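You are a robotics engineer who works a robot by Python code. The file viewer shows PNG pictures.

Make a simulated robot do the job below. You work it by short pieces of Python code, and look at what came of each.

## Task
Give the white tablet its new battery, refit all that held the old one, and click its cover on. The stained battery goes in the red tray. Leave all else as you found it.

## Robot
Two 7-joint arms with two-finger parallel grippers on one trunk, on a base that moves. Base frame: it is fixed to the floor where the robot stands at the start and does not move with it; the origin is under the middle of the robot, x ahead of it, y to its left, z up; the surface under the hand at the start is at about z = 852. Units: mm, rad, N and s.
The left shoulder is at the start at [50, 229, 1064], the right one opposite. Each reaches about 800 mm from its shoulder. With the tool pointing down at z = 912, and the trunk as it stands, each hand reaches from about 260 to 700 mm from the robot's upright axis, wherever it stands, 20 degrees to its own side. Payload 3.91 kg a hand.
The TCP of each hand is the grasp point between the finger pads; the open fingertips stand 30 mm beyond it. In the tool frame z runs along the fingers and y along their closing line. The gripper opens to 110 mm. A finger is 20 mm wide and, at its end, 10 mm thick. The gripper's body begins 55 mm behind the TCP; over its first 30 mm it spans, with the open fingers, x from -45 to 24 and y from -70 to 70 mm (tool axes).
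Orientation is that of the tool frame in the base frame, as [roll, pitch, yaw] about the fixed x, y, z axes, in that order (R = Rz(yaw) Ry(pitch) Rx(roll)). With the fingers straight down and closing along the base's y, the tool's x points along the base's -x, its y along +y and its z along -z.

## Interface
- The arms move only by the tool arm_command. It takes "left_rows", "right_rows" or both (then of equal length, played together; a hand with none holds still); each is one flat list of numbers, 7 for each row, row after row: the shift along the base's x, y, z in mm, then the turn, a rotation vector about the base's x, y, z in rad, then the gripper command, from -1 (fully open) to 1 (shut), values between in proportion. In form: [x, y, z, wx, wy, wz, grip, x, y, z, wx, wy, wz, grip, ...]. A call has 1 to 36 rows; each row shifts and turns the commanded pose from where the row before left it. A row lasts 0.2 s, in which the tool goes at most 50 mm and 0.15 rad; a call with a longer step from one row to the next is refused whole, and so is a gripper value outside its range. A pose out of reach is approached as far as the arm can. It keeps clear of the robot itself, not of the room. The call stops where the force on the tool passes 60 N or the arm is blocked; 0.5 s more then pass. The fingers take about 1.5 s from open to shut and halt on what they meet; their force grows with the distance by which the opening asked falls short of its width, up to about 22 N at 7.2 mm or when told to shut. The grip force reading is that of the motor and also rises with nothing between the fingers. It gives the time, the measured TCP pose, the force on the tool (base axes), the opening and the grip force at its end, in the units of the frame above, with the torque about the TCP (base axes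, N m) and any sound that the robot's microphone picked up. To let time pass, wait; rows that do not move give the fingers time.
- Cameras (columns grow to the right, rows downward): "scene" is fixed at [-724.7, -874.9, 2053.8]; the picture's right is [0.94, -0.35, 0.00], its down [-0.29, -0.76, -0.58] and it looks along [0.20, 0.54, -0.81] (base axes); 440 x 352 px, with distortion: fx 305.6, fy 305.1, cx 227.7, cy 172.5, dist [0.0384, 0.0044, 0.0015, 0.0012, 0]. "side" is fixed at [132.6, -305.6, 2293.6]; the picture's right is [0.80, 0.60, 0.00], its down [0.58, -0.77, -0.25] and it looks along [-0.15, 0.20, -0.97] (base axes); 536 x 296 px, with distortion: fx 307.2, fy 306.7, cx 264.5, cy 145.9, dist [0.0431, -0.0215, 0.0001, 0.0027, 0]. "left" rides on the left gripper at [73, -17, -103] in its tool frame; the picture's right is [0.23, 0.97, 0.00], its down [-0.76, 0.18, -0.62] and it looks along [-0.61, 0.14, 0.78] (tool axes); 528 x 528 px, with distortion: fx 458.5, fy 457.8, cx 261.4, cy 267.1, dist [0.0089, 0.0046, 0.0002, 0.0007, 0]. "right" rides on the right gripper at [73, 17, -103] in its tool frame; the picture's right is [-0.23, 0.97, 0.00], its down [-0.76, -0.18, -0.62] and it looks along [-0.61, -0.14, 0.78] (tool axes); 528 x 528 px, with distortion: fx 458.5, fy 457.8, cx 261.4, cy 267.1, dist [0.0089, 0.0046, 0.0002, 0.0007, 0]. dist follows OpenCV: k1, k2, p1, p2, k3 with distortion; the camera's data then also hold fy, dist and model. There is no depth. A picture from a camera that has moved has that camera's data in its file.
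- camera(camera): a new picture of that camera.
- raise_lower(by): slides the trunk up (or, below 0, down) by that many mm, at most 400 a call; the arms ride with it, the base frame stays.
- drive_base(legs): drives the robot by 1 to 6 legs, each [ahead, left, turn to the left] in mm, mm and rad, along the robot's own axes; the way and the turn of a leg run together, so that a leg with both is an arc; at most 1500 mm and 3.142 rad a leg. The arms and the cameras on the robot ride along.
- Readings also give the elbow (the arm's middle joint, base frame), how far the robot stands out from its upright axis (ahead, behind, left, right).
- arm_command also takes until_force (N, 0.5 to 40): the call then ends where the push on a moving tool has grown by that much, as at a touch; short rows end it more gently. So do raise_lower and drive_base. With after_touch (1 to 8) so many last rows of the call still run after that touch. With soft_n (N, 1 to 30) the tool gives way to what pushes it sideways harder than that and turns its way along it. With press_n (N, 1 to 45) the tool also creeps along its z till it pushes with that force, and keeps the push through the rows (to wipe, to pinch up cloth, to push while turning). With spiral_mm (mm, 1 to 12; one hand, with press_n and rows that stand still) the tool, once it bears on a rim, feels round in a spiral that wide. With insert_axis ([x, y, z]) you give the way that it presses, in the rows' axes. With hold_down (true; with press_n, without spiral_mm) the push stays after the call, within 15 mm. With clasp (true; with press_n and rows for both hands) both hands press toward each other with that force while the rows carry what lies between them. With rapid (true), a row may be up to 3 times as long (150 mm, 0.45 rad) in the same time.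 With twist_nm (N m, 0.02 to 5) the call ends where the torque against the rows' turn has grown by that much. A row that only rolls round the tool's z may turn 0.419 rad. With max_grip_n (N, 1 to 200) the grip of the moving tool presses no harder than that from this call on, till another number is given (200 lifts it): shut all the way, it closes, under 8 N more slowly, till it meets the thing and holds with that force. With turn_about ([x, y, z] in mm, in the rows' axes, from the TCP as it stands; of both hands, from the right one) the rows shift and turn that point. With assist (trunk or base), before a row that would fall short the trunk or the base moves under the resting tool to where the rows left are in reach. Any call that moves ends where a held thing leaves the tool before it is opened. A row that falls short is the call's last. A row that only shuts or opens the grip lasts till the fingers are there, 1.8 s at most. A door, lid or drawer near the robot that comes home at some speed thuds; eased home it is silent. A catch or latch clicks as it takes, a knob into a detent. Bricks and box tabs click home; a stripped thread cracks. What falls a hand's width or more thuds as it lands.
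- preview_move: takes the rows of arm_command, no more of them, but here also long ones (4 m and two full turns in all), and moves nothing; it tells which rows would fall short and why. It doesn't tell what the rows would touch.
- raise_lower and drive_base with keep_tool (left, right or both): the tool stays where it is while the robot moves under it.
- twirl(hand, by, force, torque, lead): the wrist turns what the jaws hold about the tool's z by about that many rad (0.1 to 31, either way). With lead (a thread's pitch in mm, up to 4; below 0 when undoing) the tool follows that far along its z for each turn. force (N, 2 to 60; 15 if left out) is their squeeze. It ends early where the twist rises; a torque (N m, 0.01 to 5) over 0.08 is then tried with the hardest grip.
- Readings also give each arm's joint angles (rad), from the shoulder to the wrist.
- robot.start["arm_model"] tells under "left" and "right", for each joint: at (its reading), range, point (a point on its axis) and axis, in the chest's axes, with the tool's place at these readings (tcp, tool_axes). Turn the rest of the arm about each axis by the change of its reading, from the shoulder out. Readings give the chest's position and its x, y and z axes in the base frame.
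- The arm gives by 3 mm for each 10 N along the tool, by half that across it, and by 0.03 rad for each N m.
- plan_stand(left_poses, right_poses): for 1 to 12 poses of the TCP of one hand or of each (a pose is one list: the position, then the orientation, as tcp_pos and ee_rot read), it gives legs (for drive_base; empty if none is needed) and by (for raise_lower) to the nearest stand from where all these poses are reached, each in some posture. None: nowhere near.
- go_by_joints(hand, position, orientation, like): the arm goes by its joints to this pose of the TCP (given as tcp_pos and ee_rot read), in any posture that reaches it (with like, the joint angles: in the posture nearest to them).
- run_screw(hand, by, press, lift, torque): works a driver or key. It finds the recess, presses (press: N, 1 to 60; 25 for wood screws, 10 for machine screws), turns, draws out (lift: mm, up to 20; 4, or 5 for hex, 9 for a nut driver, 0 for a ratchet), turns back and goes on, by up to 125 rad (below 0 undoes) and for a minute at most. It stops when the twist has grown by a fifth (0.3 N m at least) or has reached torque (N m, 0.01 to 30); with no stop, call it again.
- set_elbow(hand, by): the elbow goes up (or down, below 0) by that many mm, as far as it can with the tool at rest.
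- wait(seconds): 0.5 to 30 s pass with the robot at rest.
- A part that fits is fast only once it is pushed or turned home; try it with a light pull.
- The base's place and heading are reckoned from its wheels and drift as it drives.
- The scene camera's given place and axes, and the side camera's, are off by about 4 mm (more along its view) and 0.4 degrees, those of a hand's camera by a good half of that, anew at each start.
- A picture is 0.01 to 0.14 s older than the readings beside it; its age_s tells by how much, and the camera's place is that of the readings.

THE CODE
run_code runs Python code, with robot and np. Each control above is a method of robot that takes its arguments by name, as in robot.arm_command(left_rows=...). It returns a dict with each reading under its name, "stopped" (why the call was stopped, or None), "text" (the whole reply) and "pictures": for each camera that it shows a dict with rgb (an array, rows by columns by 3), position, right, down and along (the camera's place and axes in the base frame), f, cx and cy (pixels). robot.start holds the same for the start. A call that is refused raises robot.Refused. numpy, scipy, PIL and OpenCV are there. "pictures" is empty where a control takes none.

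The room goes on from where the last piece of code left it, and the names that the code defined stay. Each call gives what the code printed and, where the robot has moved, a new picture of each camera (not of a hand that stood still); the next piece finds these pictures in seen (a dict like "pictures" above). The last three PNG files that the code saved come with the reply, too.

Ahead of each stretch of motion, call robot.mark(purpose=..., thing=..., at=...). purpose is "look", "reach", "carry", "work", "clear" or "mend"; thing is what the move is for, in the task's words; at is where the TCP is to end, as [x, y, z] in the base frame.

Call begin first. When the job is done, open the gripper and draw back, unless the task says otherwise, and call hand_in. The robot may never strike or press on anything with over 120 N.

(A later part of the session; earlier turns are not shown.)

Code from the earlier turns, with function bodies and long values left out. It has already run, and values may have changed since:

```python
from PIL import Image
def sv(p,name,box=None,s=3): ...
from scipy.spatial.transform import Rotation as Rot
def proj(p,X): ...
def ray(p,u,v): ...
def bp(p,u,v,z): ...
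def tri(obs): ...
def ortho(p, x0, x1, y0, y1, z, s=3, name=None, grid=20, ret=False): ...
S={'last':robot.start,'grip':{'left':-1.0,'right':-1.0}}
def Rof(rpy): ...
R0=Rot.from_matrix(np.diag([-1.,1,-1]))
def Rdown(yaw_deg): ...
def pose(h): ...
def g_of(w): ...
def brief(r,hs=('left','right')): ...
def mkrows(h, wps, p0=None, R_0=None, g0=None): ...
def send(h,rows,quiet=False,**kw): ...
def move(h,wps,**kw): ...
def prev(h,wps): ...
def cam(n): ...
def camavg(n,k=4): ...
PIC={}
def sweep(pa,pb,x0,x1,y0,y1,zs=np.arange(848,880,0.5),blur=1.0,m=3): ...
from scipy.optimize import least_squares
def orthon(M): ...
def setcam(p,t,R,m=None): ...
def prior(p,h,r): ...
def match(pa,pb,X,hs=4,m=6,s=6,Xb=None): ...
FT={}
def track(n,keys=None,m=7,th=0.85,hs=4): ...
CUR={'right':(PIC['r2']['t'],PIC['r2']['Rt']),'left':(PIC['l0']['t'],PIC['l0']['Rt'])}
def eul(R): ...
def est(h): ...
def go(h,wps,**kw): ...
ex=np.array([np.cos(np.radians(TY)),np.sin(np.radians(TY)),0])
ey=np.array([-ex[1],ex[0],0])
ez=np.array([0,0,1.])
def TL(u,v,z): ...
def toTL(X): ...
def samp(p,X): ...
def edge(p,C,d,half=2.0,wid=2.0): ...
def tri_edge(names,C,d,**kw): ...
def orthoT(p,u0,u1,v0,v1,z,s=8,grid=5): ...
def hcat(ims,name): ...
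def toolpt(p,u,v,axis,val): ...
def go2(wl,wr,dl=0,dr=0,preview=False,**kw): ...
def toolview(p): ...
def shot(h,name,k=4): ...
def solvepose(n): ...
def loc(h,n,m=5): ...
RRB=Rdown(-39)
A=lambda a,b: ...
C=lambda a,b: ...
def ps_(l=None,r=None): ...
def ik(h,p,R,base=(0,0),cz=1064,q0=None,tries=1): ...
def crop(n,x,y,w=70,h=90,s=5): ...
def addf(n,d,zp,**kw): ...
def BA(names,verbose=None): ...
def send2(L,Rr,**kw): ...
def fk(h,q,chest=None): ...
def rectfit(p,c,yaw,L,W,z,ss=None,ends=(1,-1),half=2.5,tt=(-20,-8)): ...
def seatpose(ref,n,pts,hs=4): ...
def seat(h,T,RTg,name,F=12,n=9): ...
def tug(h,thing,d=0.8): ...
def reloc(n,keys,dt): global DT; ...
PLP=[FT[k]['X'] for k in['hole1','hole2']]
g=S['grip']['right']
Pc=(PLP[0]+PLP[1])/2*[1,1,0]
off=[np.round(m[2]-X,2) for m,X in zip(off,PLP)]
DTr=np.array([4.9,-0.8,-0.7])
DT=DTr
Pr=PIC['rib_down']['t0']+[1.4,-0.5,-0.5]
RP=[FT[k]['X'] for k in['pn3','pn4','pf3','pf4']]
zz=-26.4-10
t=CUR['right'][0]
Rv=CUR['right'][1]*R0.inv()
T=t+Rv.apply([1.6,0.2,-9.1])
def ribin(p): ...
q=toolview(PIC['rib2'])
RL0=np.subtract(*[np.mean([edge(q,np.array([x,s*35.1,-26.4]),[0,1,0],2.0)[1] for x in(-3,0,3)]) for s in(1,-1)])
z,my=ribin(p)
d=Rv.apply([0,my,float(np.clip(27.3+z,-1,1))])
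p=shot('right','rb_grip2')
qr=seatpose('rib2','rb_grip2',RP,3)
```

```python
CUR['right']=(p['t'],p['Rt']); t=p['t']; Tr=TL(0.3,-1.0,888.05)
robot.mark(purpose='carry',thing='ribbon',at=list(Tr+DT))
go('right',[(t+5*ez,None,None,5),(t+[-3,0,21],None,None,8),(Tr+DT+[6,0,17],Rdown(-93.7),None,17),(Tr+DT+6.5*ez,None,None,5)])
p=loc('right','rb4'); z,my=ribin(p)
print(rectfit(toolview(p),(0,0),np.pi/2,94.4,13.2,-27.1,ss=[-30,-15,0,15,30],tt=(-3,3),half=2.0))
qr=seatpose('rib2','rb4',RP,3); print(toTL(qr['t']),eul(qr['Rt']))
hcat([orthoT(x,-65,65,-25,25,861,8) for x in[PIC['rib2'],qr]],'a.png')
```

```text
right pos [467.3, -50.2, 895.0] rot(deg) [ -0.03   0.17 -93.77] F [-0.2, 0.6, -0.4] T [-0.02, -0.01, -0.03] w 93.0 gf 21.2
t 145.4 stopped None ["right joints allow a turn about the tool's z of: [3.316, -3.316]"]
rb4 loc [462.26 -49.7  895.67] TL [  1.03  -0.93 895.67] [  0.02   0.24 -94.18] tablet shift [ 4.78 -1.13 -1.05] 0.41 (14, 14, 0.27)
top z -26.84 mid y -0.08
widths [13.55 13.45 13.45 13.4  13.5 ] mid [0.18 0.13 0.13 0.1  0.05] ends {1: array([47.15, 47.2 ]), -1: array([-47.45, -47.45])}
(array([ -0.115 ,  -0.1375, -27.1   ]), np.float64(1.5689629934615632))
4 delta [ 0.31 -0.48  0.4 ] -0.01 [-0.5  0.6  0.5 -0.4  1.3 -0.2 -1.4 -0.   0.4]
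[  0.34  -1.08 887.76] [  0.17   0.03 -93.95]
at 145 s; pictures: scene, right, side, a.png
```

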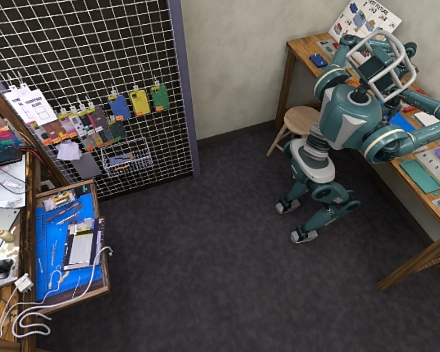

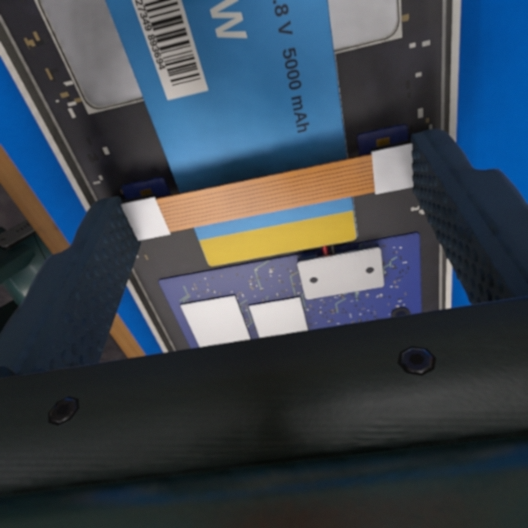

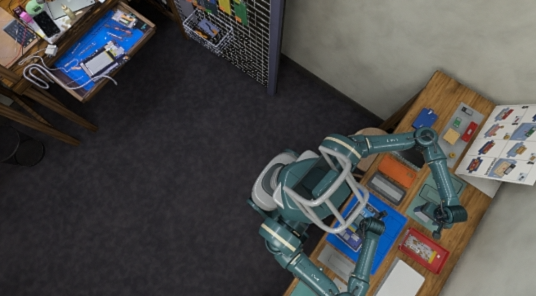

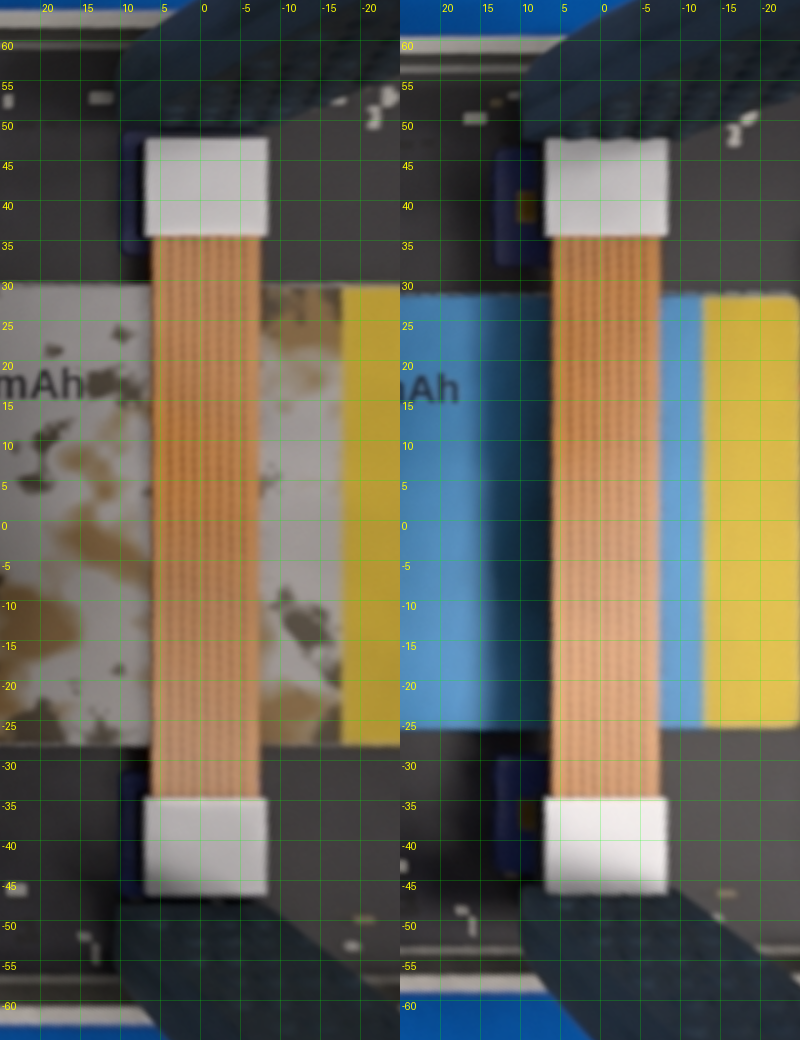

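```python
Tr=qr['t']; Rc=CUR['right'][1]; Rh=Rot.from_rotvec(0.5*(qr['Rt']*Rc.inv()).as_rotvec())*Rc
robot.mark(purpose='work',thing='ribbon',at=list(Tr+DT))
go('right',[(Tr+2.5*ez,Rh,None,1.8)],quiet=True)
p=loc('right','rb5'); d=Tr-p['t']; print(np.round(d,2)); g=S['grip']['right']
assert np.linalg.norm(d[:2])<1.5
r=send('right',[[d[0],d[1],-1,0,0,0,g]]+[[0,0,-1,0,0,0,g]]*9,until_force=12)
p=loc('right','rb6'); print('left over',np.round(Tr-p['t'],2))
hcat([orthoT(x,-65,65,-25,25,861,8) for x in[PIC['rib2'],p]],'a.png')
```

```text
rb5 loc [461.09 -49.73 889.96] TL [ -0.14  -1.04 889.96] [  0.08   0.23 -94.07] tablet shift [ 3.95 -1.87 -1.31] 0.37 (14, 14, 0.23)
[ 0.47 -0.07 -2.21]
right pos [466.4, -51.4, 887.5] rot(deg) [ -0.03   0.17 -93.77] F [-0.3, -0.4, 0.8] T [-0.03, 0.02, -0.02] w 93.0 gf 21.6
t 148.4 stopped stopped in row 7 (right hand): the force on the tool changed by as much as was asked; the commanded pose now lies on the row's line, as far along as the tool got ["right joints allow a turn about the tool's z of: [3.316, -3.316]", 'heard: snap', "stopped in row 7 (right hand): the force on the tool changed by as much as was asked; the commanded pose now lies on the row's line, as far along as the tool got"]
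rb6 loc [461.72 -49.8  887.72] TL [  0.5   -1.07 887.72] [  0.04   0.22 -94.08] tablet shift [ 4.1  -1.75 -0.3 ] 0.32 (12, 12, 0.21)
left over [-0.16 -0.    0.04]
at 148 s; pictures: scene, right, side, a.png
```

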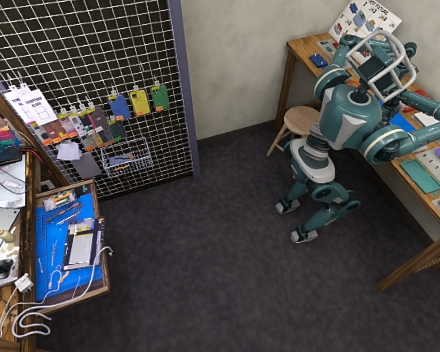

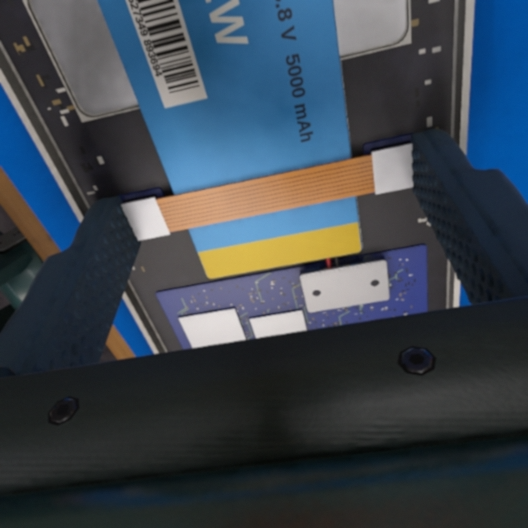

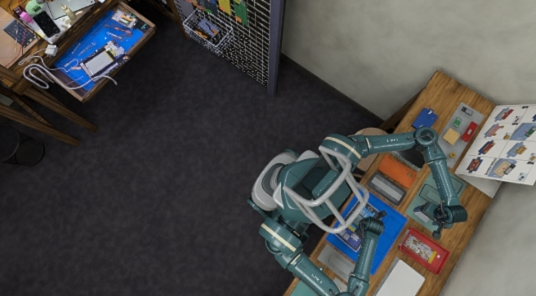

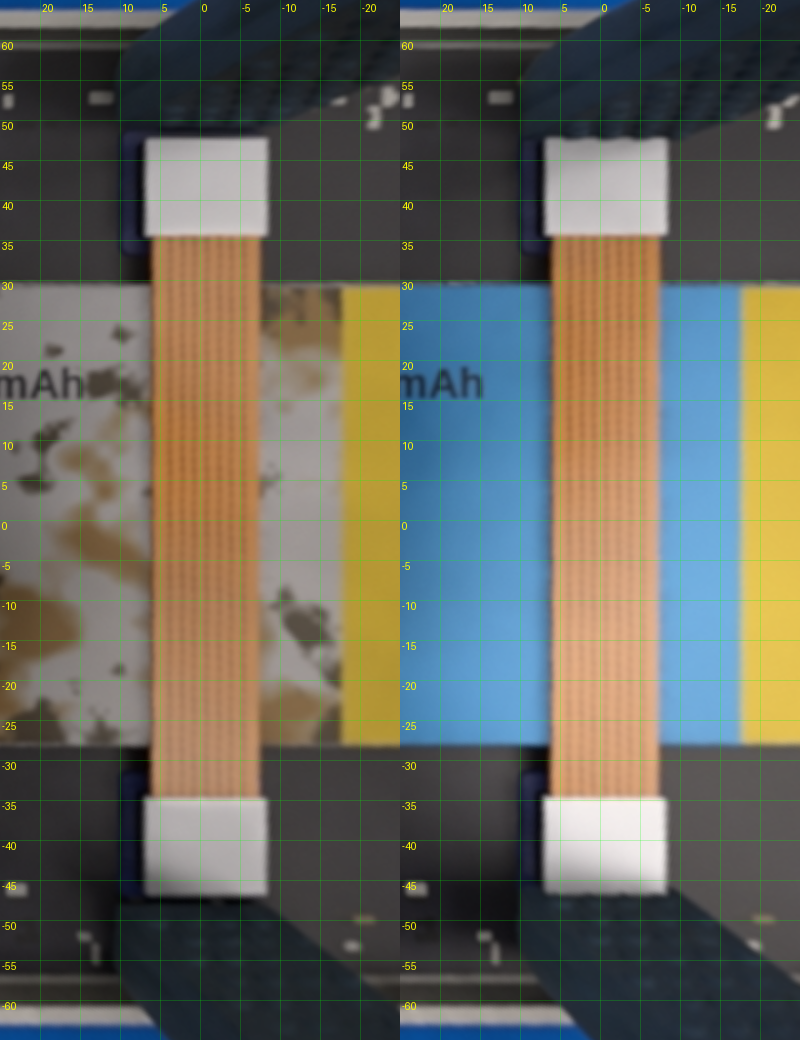

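```python
ok=tug('right','ribbon',1.1); p=loc('right','rb7')
if ok:
    CUR['right']=est('right'); t=CUR['right'][0]
    robot.mark(purpose='clear',thing='ribbon',at=list(t+[8,-4,35]))
    go('right',[(t-0.5*ez,None,None,5),(None,None,97.3,5),(None,None,97.3,5),(t-0.1*ez,None,97.3,5),(t+10*ez,None,97.3,4),(t+[8,-4,35],None,97.3,13)])
    p=loc('right','rb8'); orthoT(p,-70,70,-100,60,861.3,7).save('a.png'); CUR['right']=est('right')
    print('ribbon off',[np.round(match(PIC['rib2'],p,X,3,4)[2]-X,2) for X in RP],'plate off',[np.round(match(PIC['plate_grip'],p,X,3,4)[2]-X,2) for X in PLP])
    if 'pop' not in S['last']['text']:
        robot.mark(purpose='reach',thing='cover',at=[735,-280,895])
        go('right',[([705,-205,965],Rdown(-91.5),90,28)])
        p=shot('right','cv0'); sv(p,'b.png',(0,0,528,380),2.4)
```

```text
right pos [466.5, -51.5, 887.7] rot(deg) [ -0.03   0.17 -93.77] F [-0.3, -0.2, -2.7] T [-0.03, 0.04, 0.02] w 93.0 gf 21.4
t 149.4 stopped None ["right joints allow a turn about the tool's z of: [3.316, -3.316]"]
[-0.07, -0.32, -2.53]
rb7 loc [461.73 -49.79 887.73] TL [  0.5   -1.06 887.73] [  0.02   0.23 -94.11] tablet shift [ 4.37 -1.93 -0.14] 0.31 (12, 12, 0.27)
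right pos [474.4, -55.5, 923.6] rot(deg) [  0.55   0.06 -93.88] F [-0.2, 0.5, 0.6] T [0.02, -0.02, 0.05] w 97.2 gf 0.1
t 152.0 stopped None ["right joints allow a turn about the tool's z of: [3.491, -3.316]"]
rb8 loc [469.25 -54.81 924.03] TL [  8.36  -5.53 924.03] [  0.53   0.05 -94.17] tablet shift [ 4.67 -0.85  0.01] 0.39 (17, 18, 0.14)
ribbon off [array([-0.07,  0.26,  0.  ]), array([-0.04,  0.27,  0.  ]), array([-0.1 ,  0.13,  0.  ]), array([-0.13,  0.22,  0.  ])] plate off [array([-0.06, -0.01,  0.  ]), array([ 0.19, -0.12,  0.  ])]
right pos [704.6, -202.8, 964.3] rot(deg) [ -0.44  -0.17 -91.48] F [-0.3, 0.4, -0.4] T [-0.03, 0.02, 0.01] w 91.2 gf 0.1
t 154.5 stopped None ["right joints allow a turn about the tool's z of: [4.014, -2.269]"]
at 154 s; pictures: scene, right, side, a.png, b.png
```

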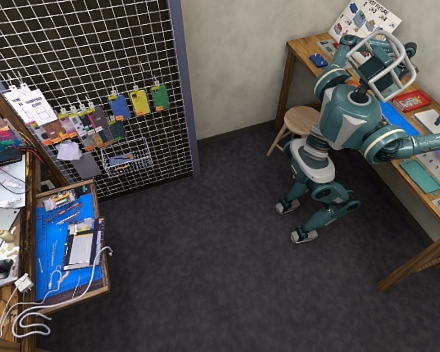

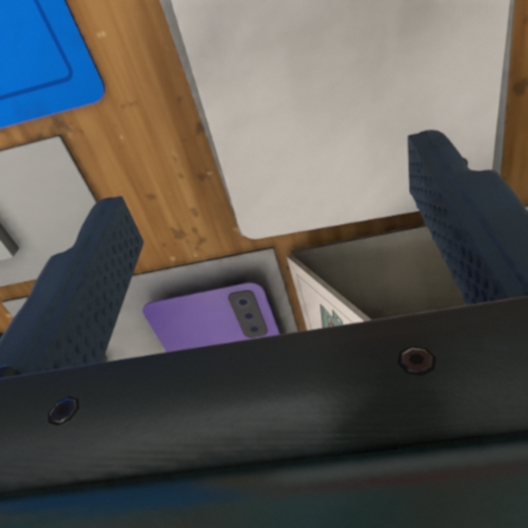

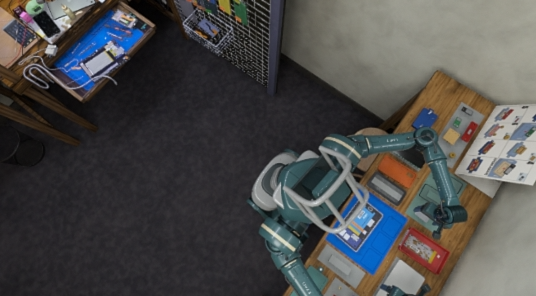

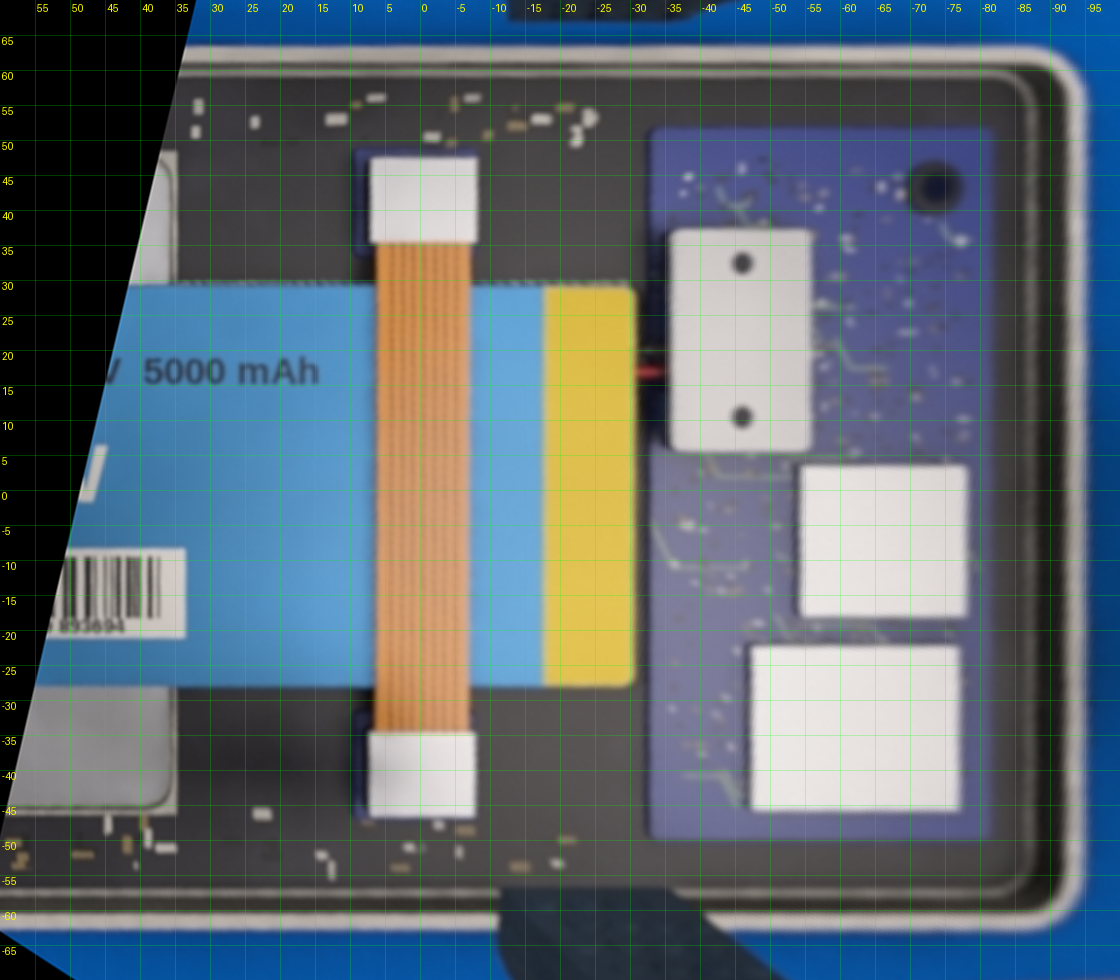

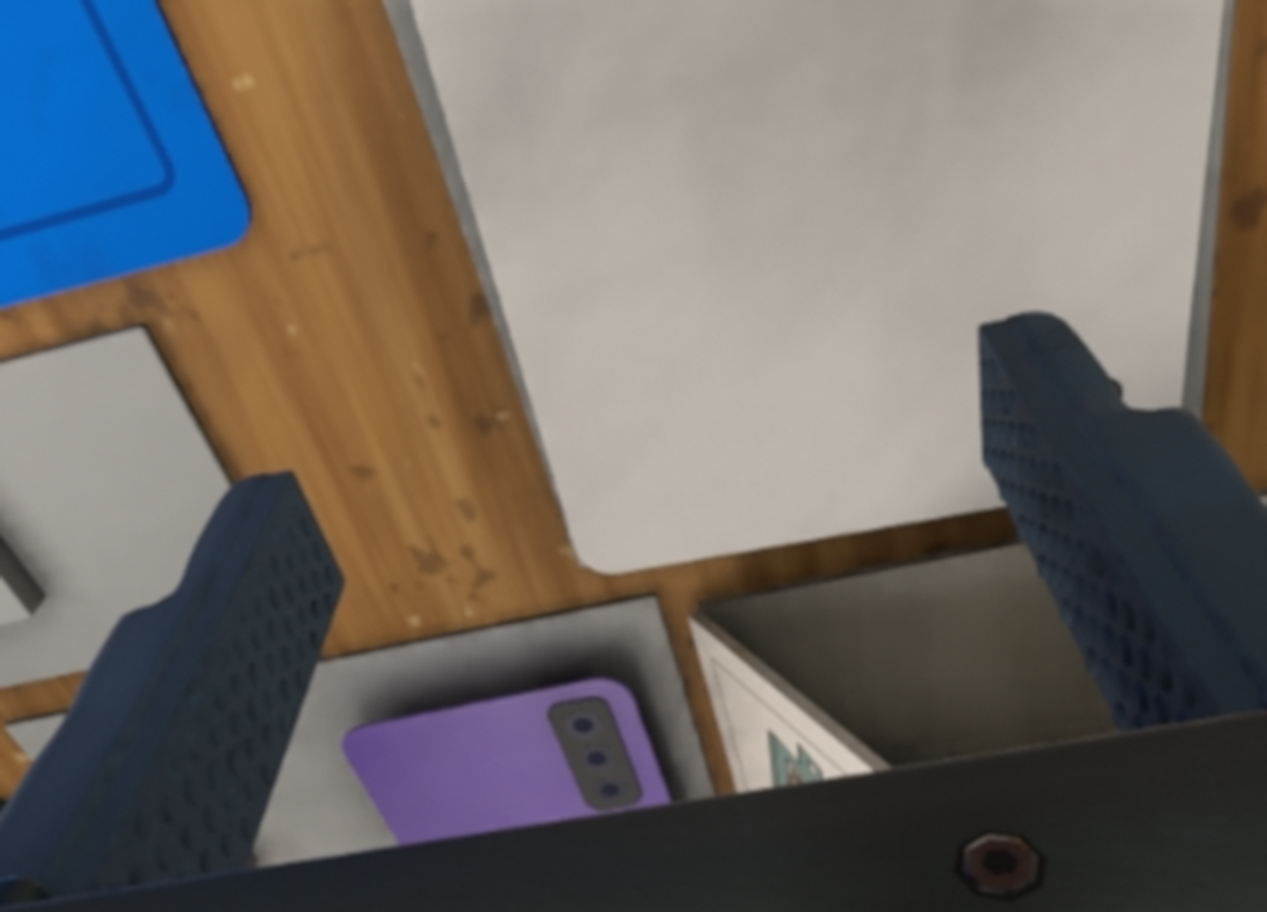

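```python
p=PIC['cv0']; print(p['t'],p['position'],S['last']['right_elbow'])
ortho(p,580,860,-380,-120,852,4.5,'a.png',10)
sv(p,'b.png',(260,110,528,340),5)
sv(PIC['side1'],'c.png',(440,85,536,215),9)
print([np.round(bp(p,a/2.4,b/2.4,852),1) for a,b in[(690,617),(700,603),(1020,545),(735,790)]])
print('tablet',[toTL(edge(PIC[n],TL(u,v,862.2),d,1.3)) for n,u,v,d in[('rb8',0,-94.2,ey),('r2',-20,-94.2,ey),('r1',-20,-94.2,ey),('rb8',63.3,-60,ex),('rb8',-62.5,-60,ex),('spk7',0,116.7,ey),('spk7',63.3,80,ex),('spk7',-62.5,80,ex)]])
for ns,C,d in[(['r1','r2','rb8','r0'],TL(-20,-93.7,862.2),ey),(['r1','r2','rb8','r4'],TL(63.3,-40,862.2),ex),(['l2','spk7','ob0'],TL(0,116.6,862.2),ey)]:
    a,b=tri_edge(ns,C,d,half=1.2); print(toTL(a),b)
```

```text
[ 704.4965327  -203.68314384  964.51633581] [ 723.3798453  -130.18572308 1068.86999257] [495.7, -418.8, 1128.9]
[array([ 694.8, -295.6,  852. ]), array([ 698.1, -292. ,  852. ]), array([ 774.7, -293.7,  852. ]), array([ 693.7, -359.5,  852. ])]
tablet [array([  0.  , -94.15, 862.2 ]), array([-20. , -94.2, 862.2]), array([-20.  , -94.15, 862.2 ]), array([ 63.2, -60. , 862.2]), array([-62.45, -60.  , 862.2 ]), array([  0.  , 116.65, 862.2 ]), array([ 63.2,  80. , 862.2]), array([-62.4,  80. , 862.2])]
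[-20.   -94.29 862.06] [-0.09  0.    0.04  0.04]
[ 63.23 -40.   862.16] [-0.   -0.03  0.02  0.02]
[ -0.   116.69 862.06] [ 0.01 -0.01 -0.  ]
at 154 s; pictures: a.png, b.png, c.png
```

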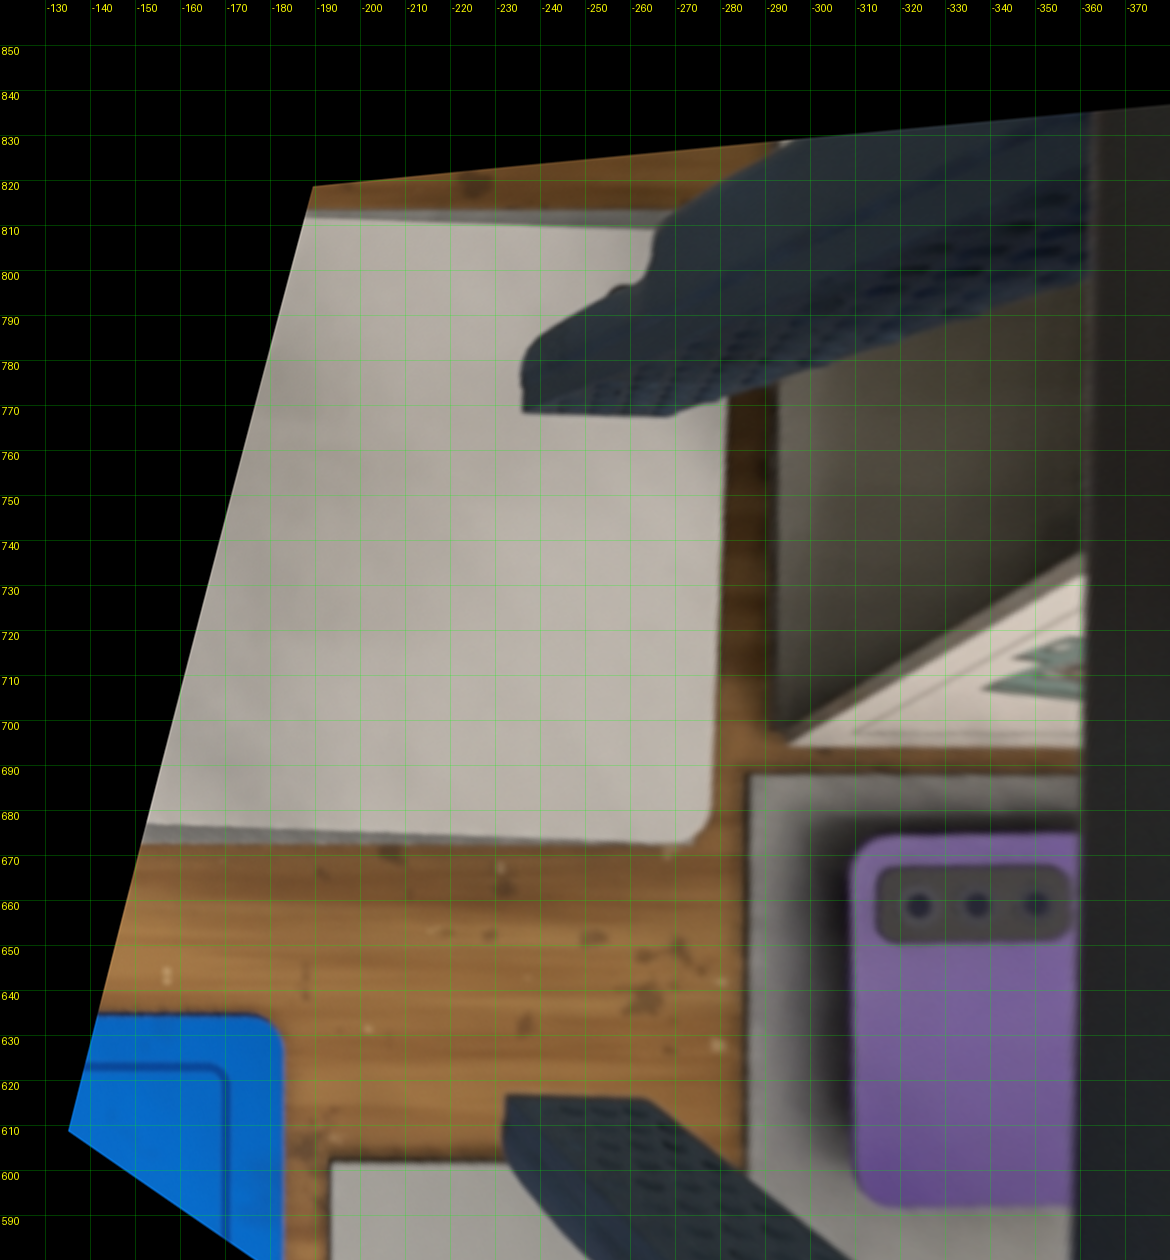

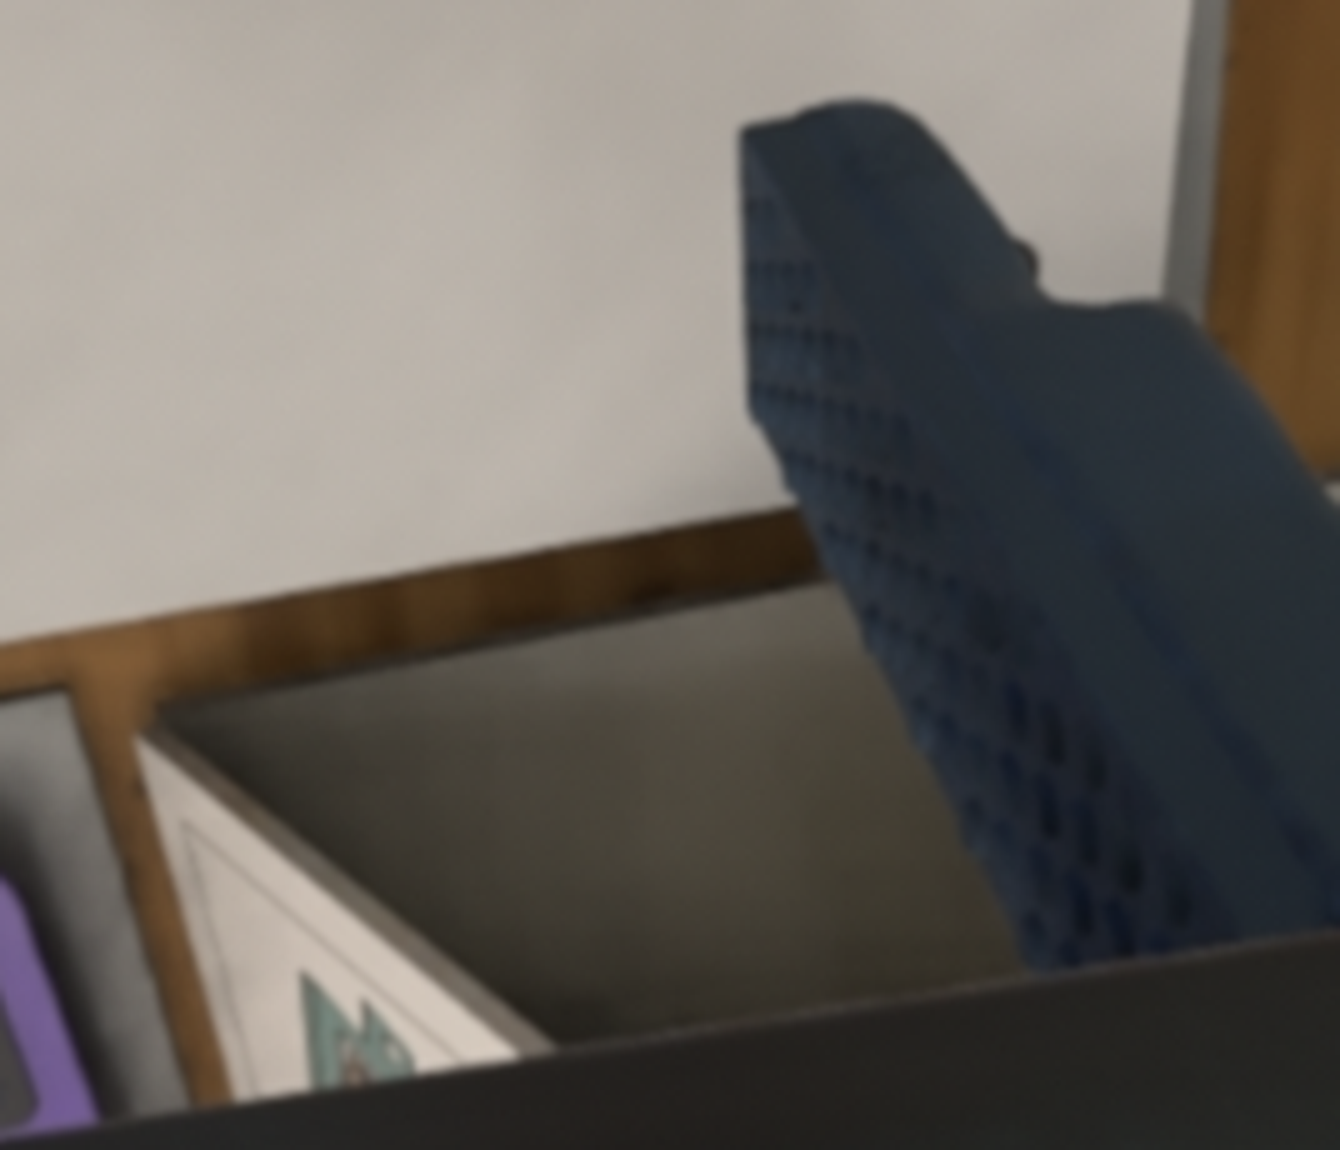

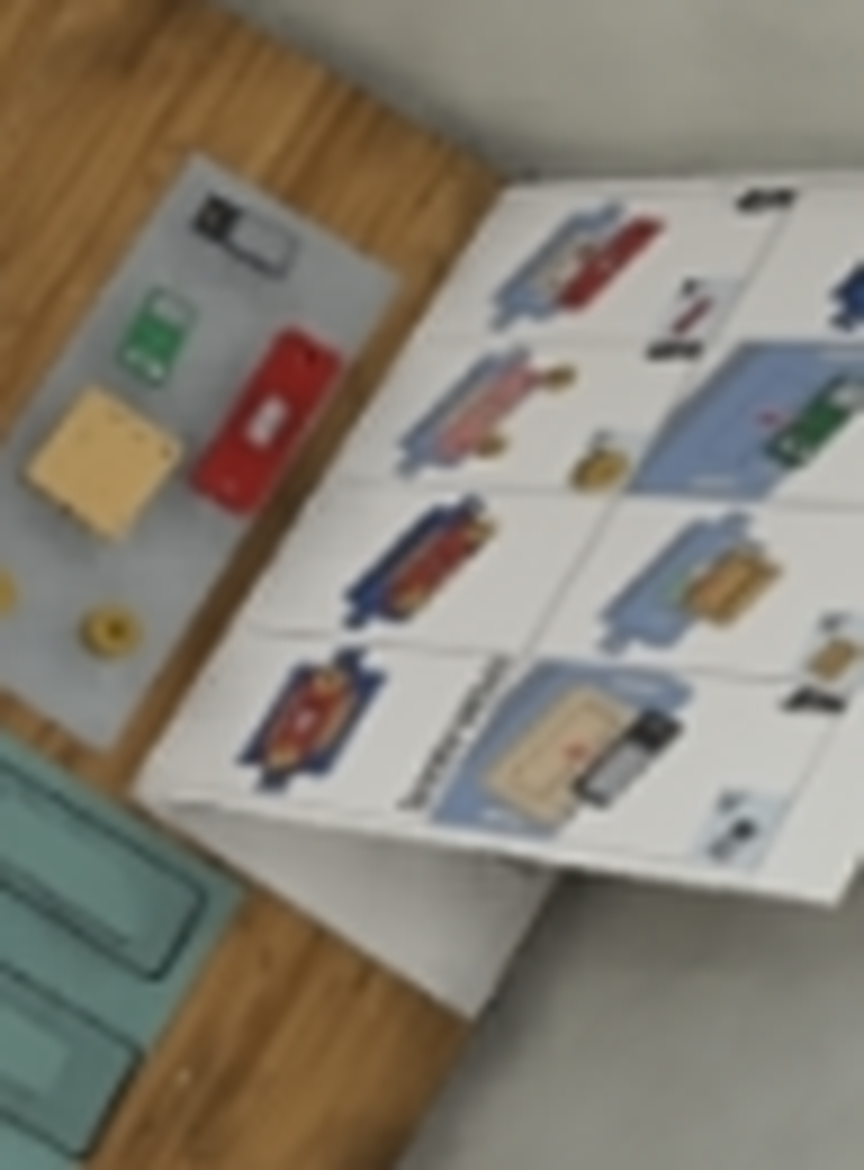

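```python
CY=-2.0; Cc=np.array([742.9,-163.4,868.1]); HL=105.5
def hands(C,yaw,gap=0,up=0,dep=4.0,roll=2.7):
    Q=Rot.from_euler('z',np.radians(yaw))
    Rr=Q*Rot.from_euler('x',np.radians(roll))*Rot.from_euler('y',np.radians(-15))*R0
    tr=C+Q.apply([-25,-HL-gap,up-dep])-Rr.apply([9.7,-55,29.3])
    Rl=Q*Rdown(90); tl=C+Q.apply([0,HL+gap+10,up-dep+29.3])
    return (tl,Rl),(tr,Rr)
Tc=TL(0.4,11.2,865)+[4.2,-1.1,0]
L1,R1=hands(Cc,CY,3,22); L2,R2=hands(Cc,CY); L3,R3=hands(Cc,CY,0,25); L4,R4=hands(Tc,-3.6,0,25); L5,R5=hands(Tc,-3.6)
print(L2[0],R2[0],L5[0],R5[0])
CUR['right']=est('right');CUR['left']=est('left')
def rowsN(h,seq):
    p,R=CUR[h]; o=[]
    for (q,Rq),n in seq:
        o+=[list((q-p)/n)+list((Rq*R.inv()).as_rotvec()/n)+[-1 if h=='right' else g_of(74)]]*n; p,R=q,Rq
    return [float(x) for a in o for x in a]
ns=[12,2,2,10,2]
print(robot.preview_move(left_rows=rowsN('left',list(zip([L1,L2,L3,L4,L5],ns))),right_rows=rowsN('right',list(zip([R1,R2,R3,R4,R5],ns))))['text'])
# room to the sign along the right hand's way
def signdist(X):
    n=np.array([-np.cos(np.radians(30)),0,np.sin(np.radians(30))]); a=(X-[695,0,852])@n; b=np.maximum(X[:,1]+292.5,0); return np.hypot(a,b).min()
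G=np.array([[x,y,z] for x in np.linspace(-45,24,8) for y in np.linspace(-72,72,15) for z in np.linspace(-120,-55,8)]+[[x,y,z] for x in(-10,0,10) for y in(-70,70) for z in np.linspace(-55,3,12)]+[[x,y,z] for x in(-10,0,10) for y in(-65.5,65.5) for z in np.linspace(3,30,7)])
p0,R_=CUR['right']
print([round(signdist(p0+(R1[0]-p0)*s+(Rot.from_rotvec((R1[1]*R_.inv()).as_rotvec()*s)*R_).apply(G)),1) for s in np.linspace(0,1,11)])
for gap,up in[(3,22),(3,10),(3,0),(0,0)]:
    t_,R_=hands(Cc,CY,gap,up)[1]; print(gap,up,signdist(t_+R_.apply(G)))
```

```text
[746.93089187 -47.97035948 893.4       ] [ 717.8850134  -214.57067026  897.46882087] [473.94232837  76.61586766 890.3       ] [440.25602076 -89.10847964 894.36882087]
every row is in reach
[np.float64(43.9), np.float64(53.2), np.float64(61.7), np.float64(66.4), np.float64(67.2), np.float64(54.5), np.float64(41.1), np.float64(28.1), np.float64(16.5), np.float64(10.6), np.float64(7.1)]
3 22 7.072683734498378
3 10 4.7561102925927905
3 0 4.657859007214649
0 0 7.501032147668699
at 154 s; pictures: scene, side
```

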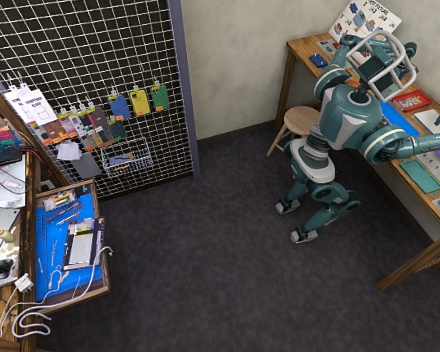

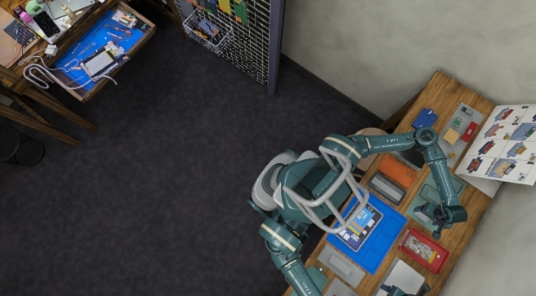

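```python
L1=hands(Cc,CY,4,28)[0]; R1=hands(Cc,CY,0,24)[1]
robot.mark(purpose='reach',thing='cover',at=list(R2[0]))
r=go2([(L1[0],L1[1],74,15)],[(R1[0]+[-14,3,14],R1[1],110,4),(R1[0],R1[1],110,7)])
pl=shot('left','cl1'); pr=shot('right','cr1')
sv(pr,'a.png',(0,0,528,380),2.4)
hcat([ortho(pl,660,830,-110,0,868.1,6,None,10),ortho(pr,660,830,-320,-180,868.1,6,None,10)],'b.png')
sv(camavg('side'),'c.png',(330,190,480,296),8)
```

```text
left pos [748.0, -42.3, 921.9] rot(deg) [ 0.32  0.06 87.98] F [0.2, -0.9, -0.1] T [0.04, 0.0, -0.01] w 74.0 gf 0.1
right pos [719.1, -213.8, 921.2] rot(deg) [  2.84 -14.84  -2.44] F [0.0, -0.2, 0.7] T [0.0, 0.0, -0.05] w 109.8 gf 0.0
t 157.9 stopped None ["left joints allow a turn about the tool's z of: [2.094, -3.84]", "right joints allow a turn about the tool's z of: [5.061, -0.873]"]
at 158 s; pictures: scene, right, left, side, a.png, b.png, c.png
```

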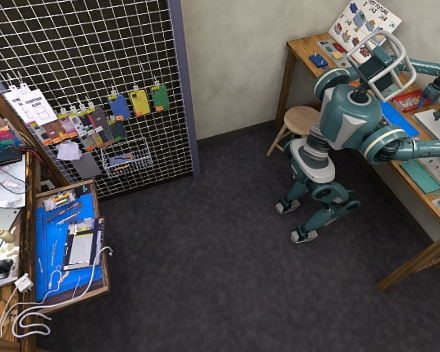

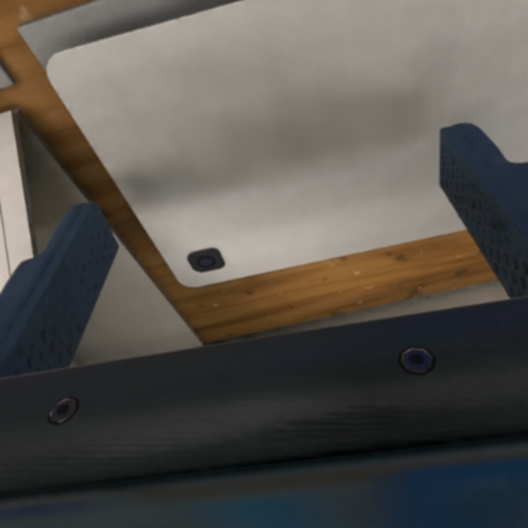

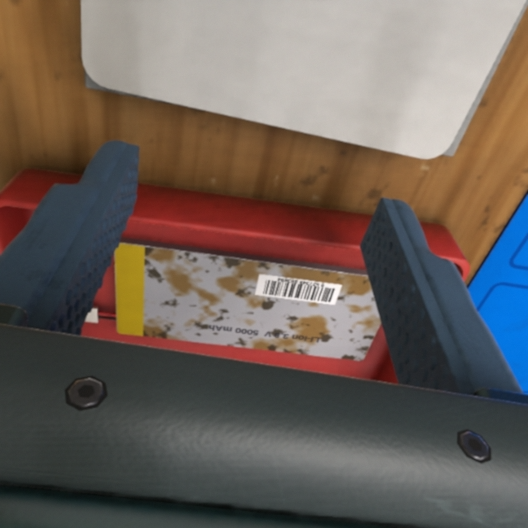

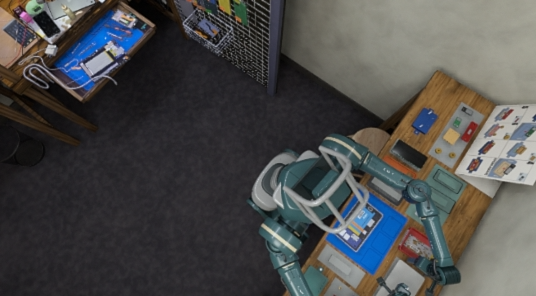

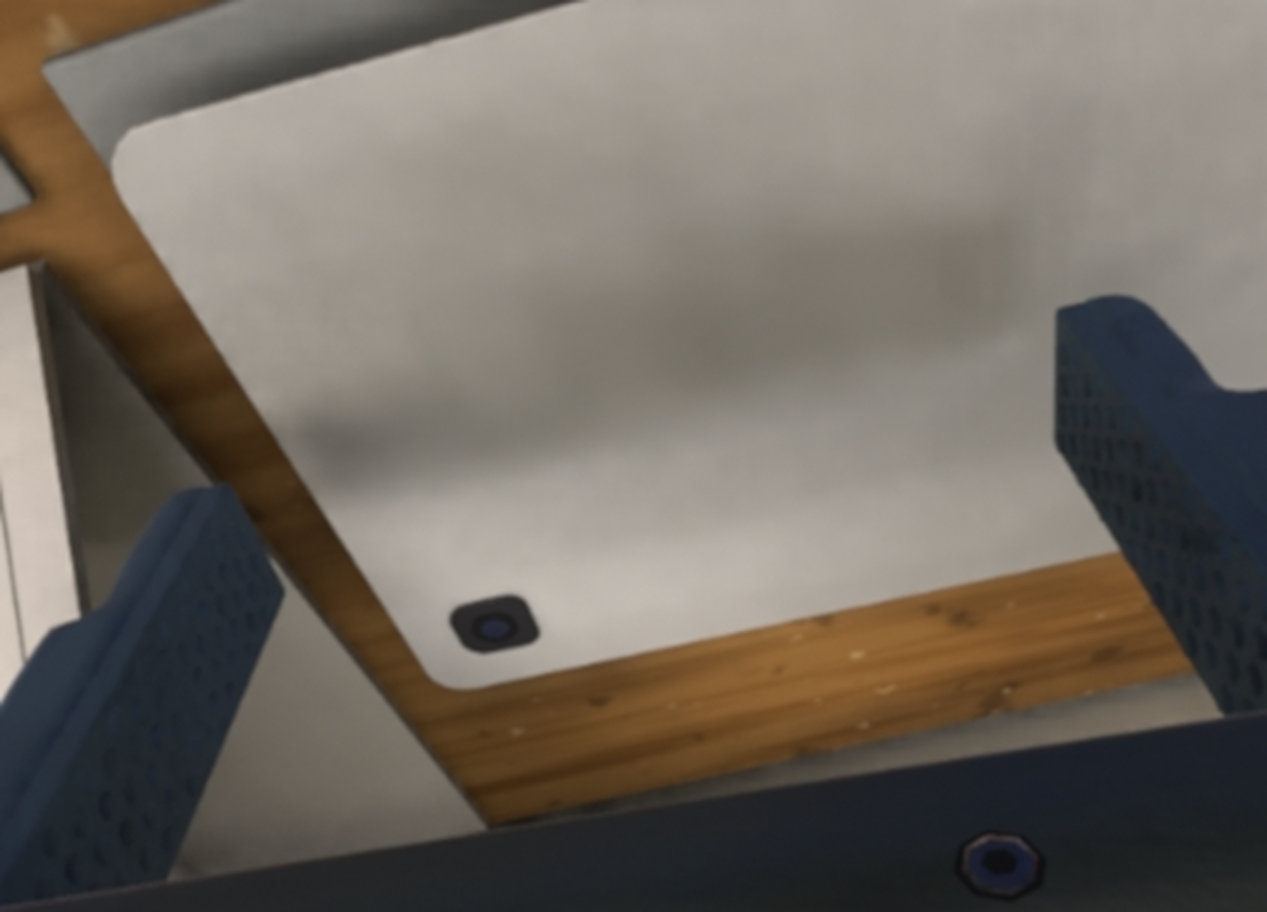

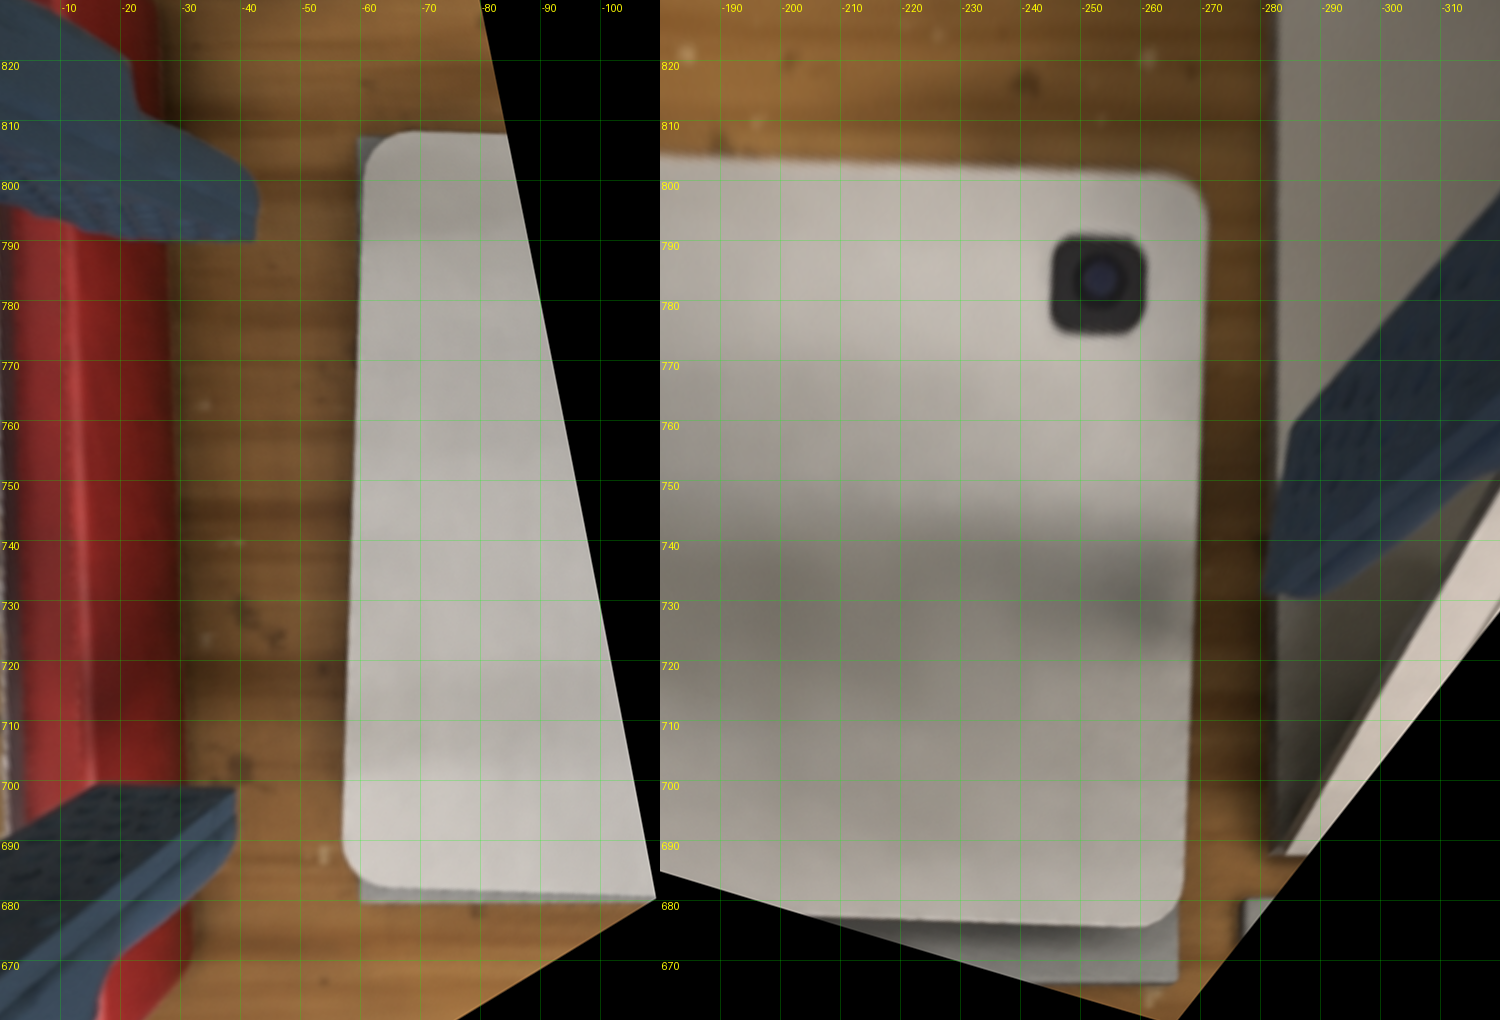

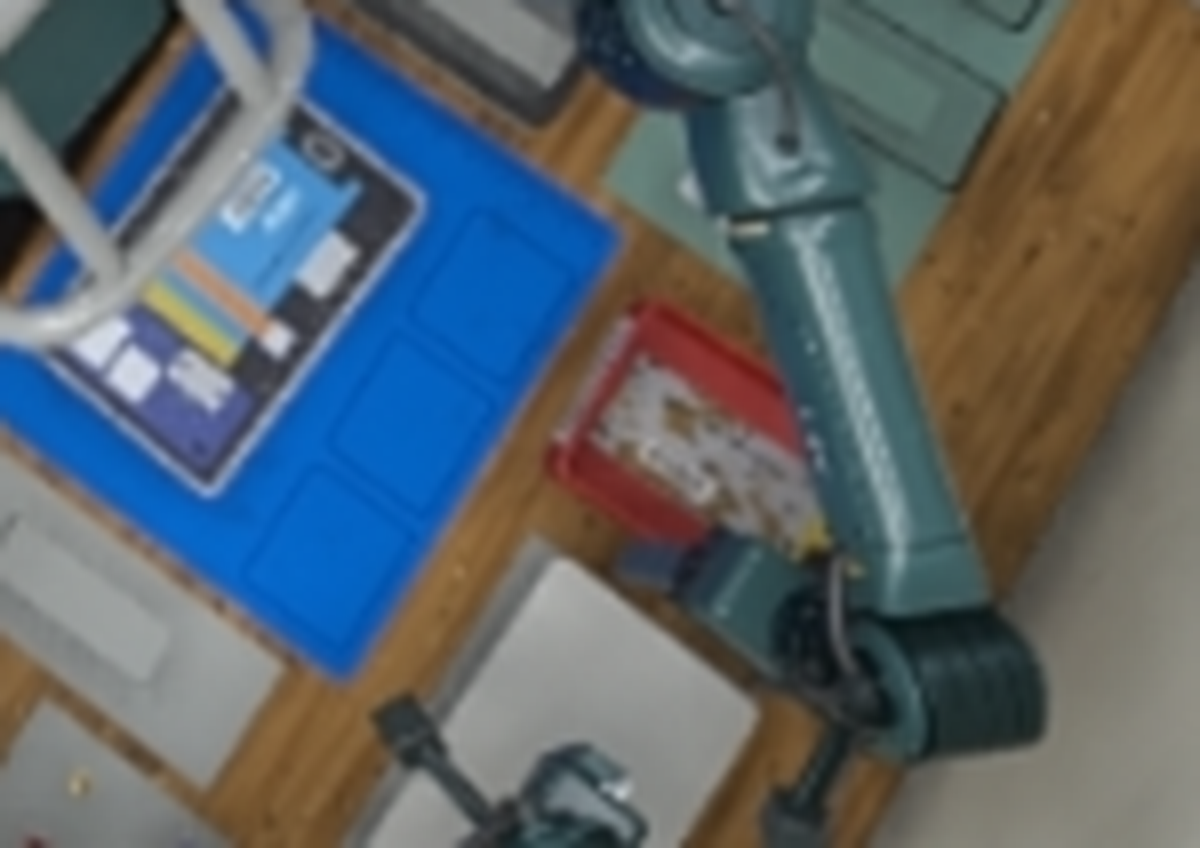

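```python
def coverfit(p,C,yaw,end,us,vs_far,vs_near,half=2.5,HW=62.83,verbose=True):
    C=np.array(C,float)
    for it in range(2):
        Q=Rot.from_euler('z',np.radians(yaw)); a=Q.apply([1,0,0]);b=Q.apply([0,1,0]); obs=[]
        for u in us: obs.append((1,end*HL,edge(p,C+u*a+end*HL*b,b,half)))
        for v in vs_far: obs.append((0,HW,edge(p,C+HW*a+v*b,a,half)))
        for v in vs_near: obs.append((0,-HW,edge(p,C-HW*a+v*b,a,half)))
        def res(x):
            Qi=Rot.from_euler('z',-np.radians(x[3])); o=[]
            for ax,val,E in obs:
                d=E-p['position']; P_=p['position']+d*(x[2]-p['position'][2])/d[2]; o.append(Qi.apply(P_-x[:3])[ax]-val)
            return o
        s=least_squares(res,list(C)+[yaw]); C=s.x[:3]; yaw=s.x[3]; half=min(half,1.2)
    if verbose: print('cover',np.round(C,2),round(yaw,2),np.round(s.fun,2))
    return C,yaw
Cl,yl=coverfit(pl,Cc,CY,1,[-48,-25,0,25,48],[93,88,84],[92,80,70,62])
Cr,yr=coverfit(pr,Cc,CY,-1,[-48,-25,0,25,48],[-90,-60,-30,0],[-92,-80,-65,-55])
C0,y0=coverfit(PIC['cv0'],Cc,CY,-1,[-48,-25,0,15],[-80,-60,-40],[-60,-30,-5])
print('signs',[np.round(bp(pr,a/2.4,b/2.4,853),1) for a,b in[(42,264),(270,545),(487,826)]])
def crop2(n,box,s): return Image.fromarray(PIC[n]['rgb'].astype(np.uint8)).crop(box).resize(((box[2]-box[0])*s,(box[3]-box[1])*s),Image.BICUBIC)
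hcat([crop2('cr1',(30,10,110,90),8),crop2('tr2',(420,180,500,270),8)],'a.png')
crop2('tr1',(440,240,528,370),7).save('b.png')
```

```text
cover [ 742.04 -164.41  868.67] -1.83 [-0.02  0.04 -0.01 -0.01 -0.   -0.    0.    0.   -0.   -0.    0.    0.  ]
cover [ 741.73 -163.89  868.15] -2.12 [ 0.03 -0.02 -0.01 -0.    0.    0.01  0.   -0.05  0.04  0.04 -0.01 -0.01
 -0.02]
cover [ 742.96 -163.57  868.58] -2.24 [ 0.13 -0.01 -0.09 -0.03  0.11 -0.   -0.11  0.05 -0.02 -0.03]
signs [array([ 695.7, -291.4,  853. ]), array([ 761.1, -290.7,  853. ]), array([ 886., -292.,  853.])]
at 158 s; pictures: a.png, b.png
```

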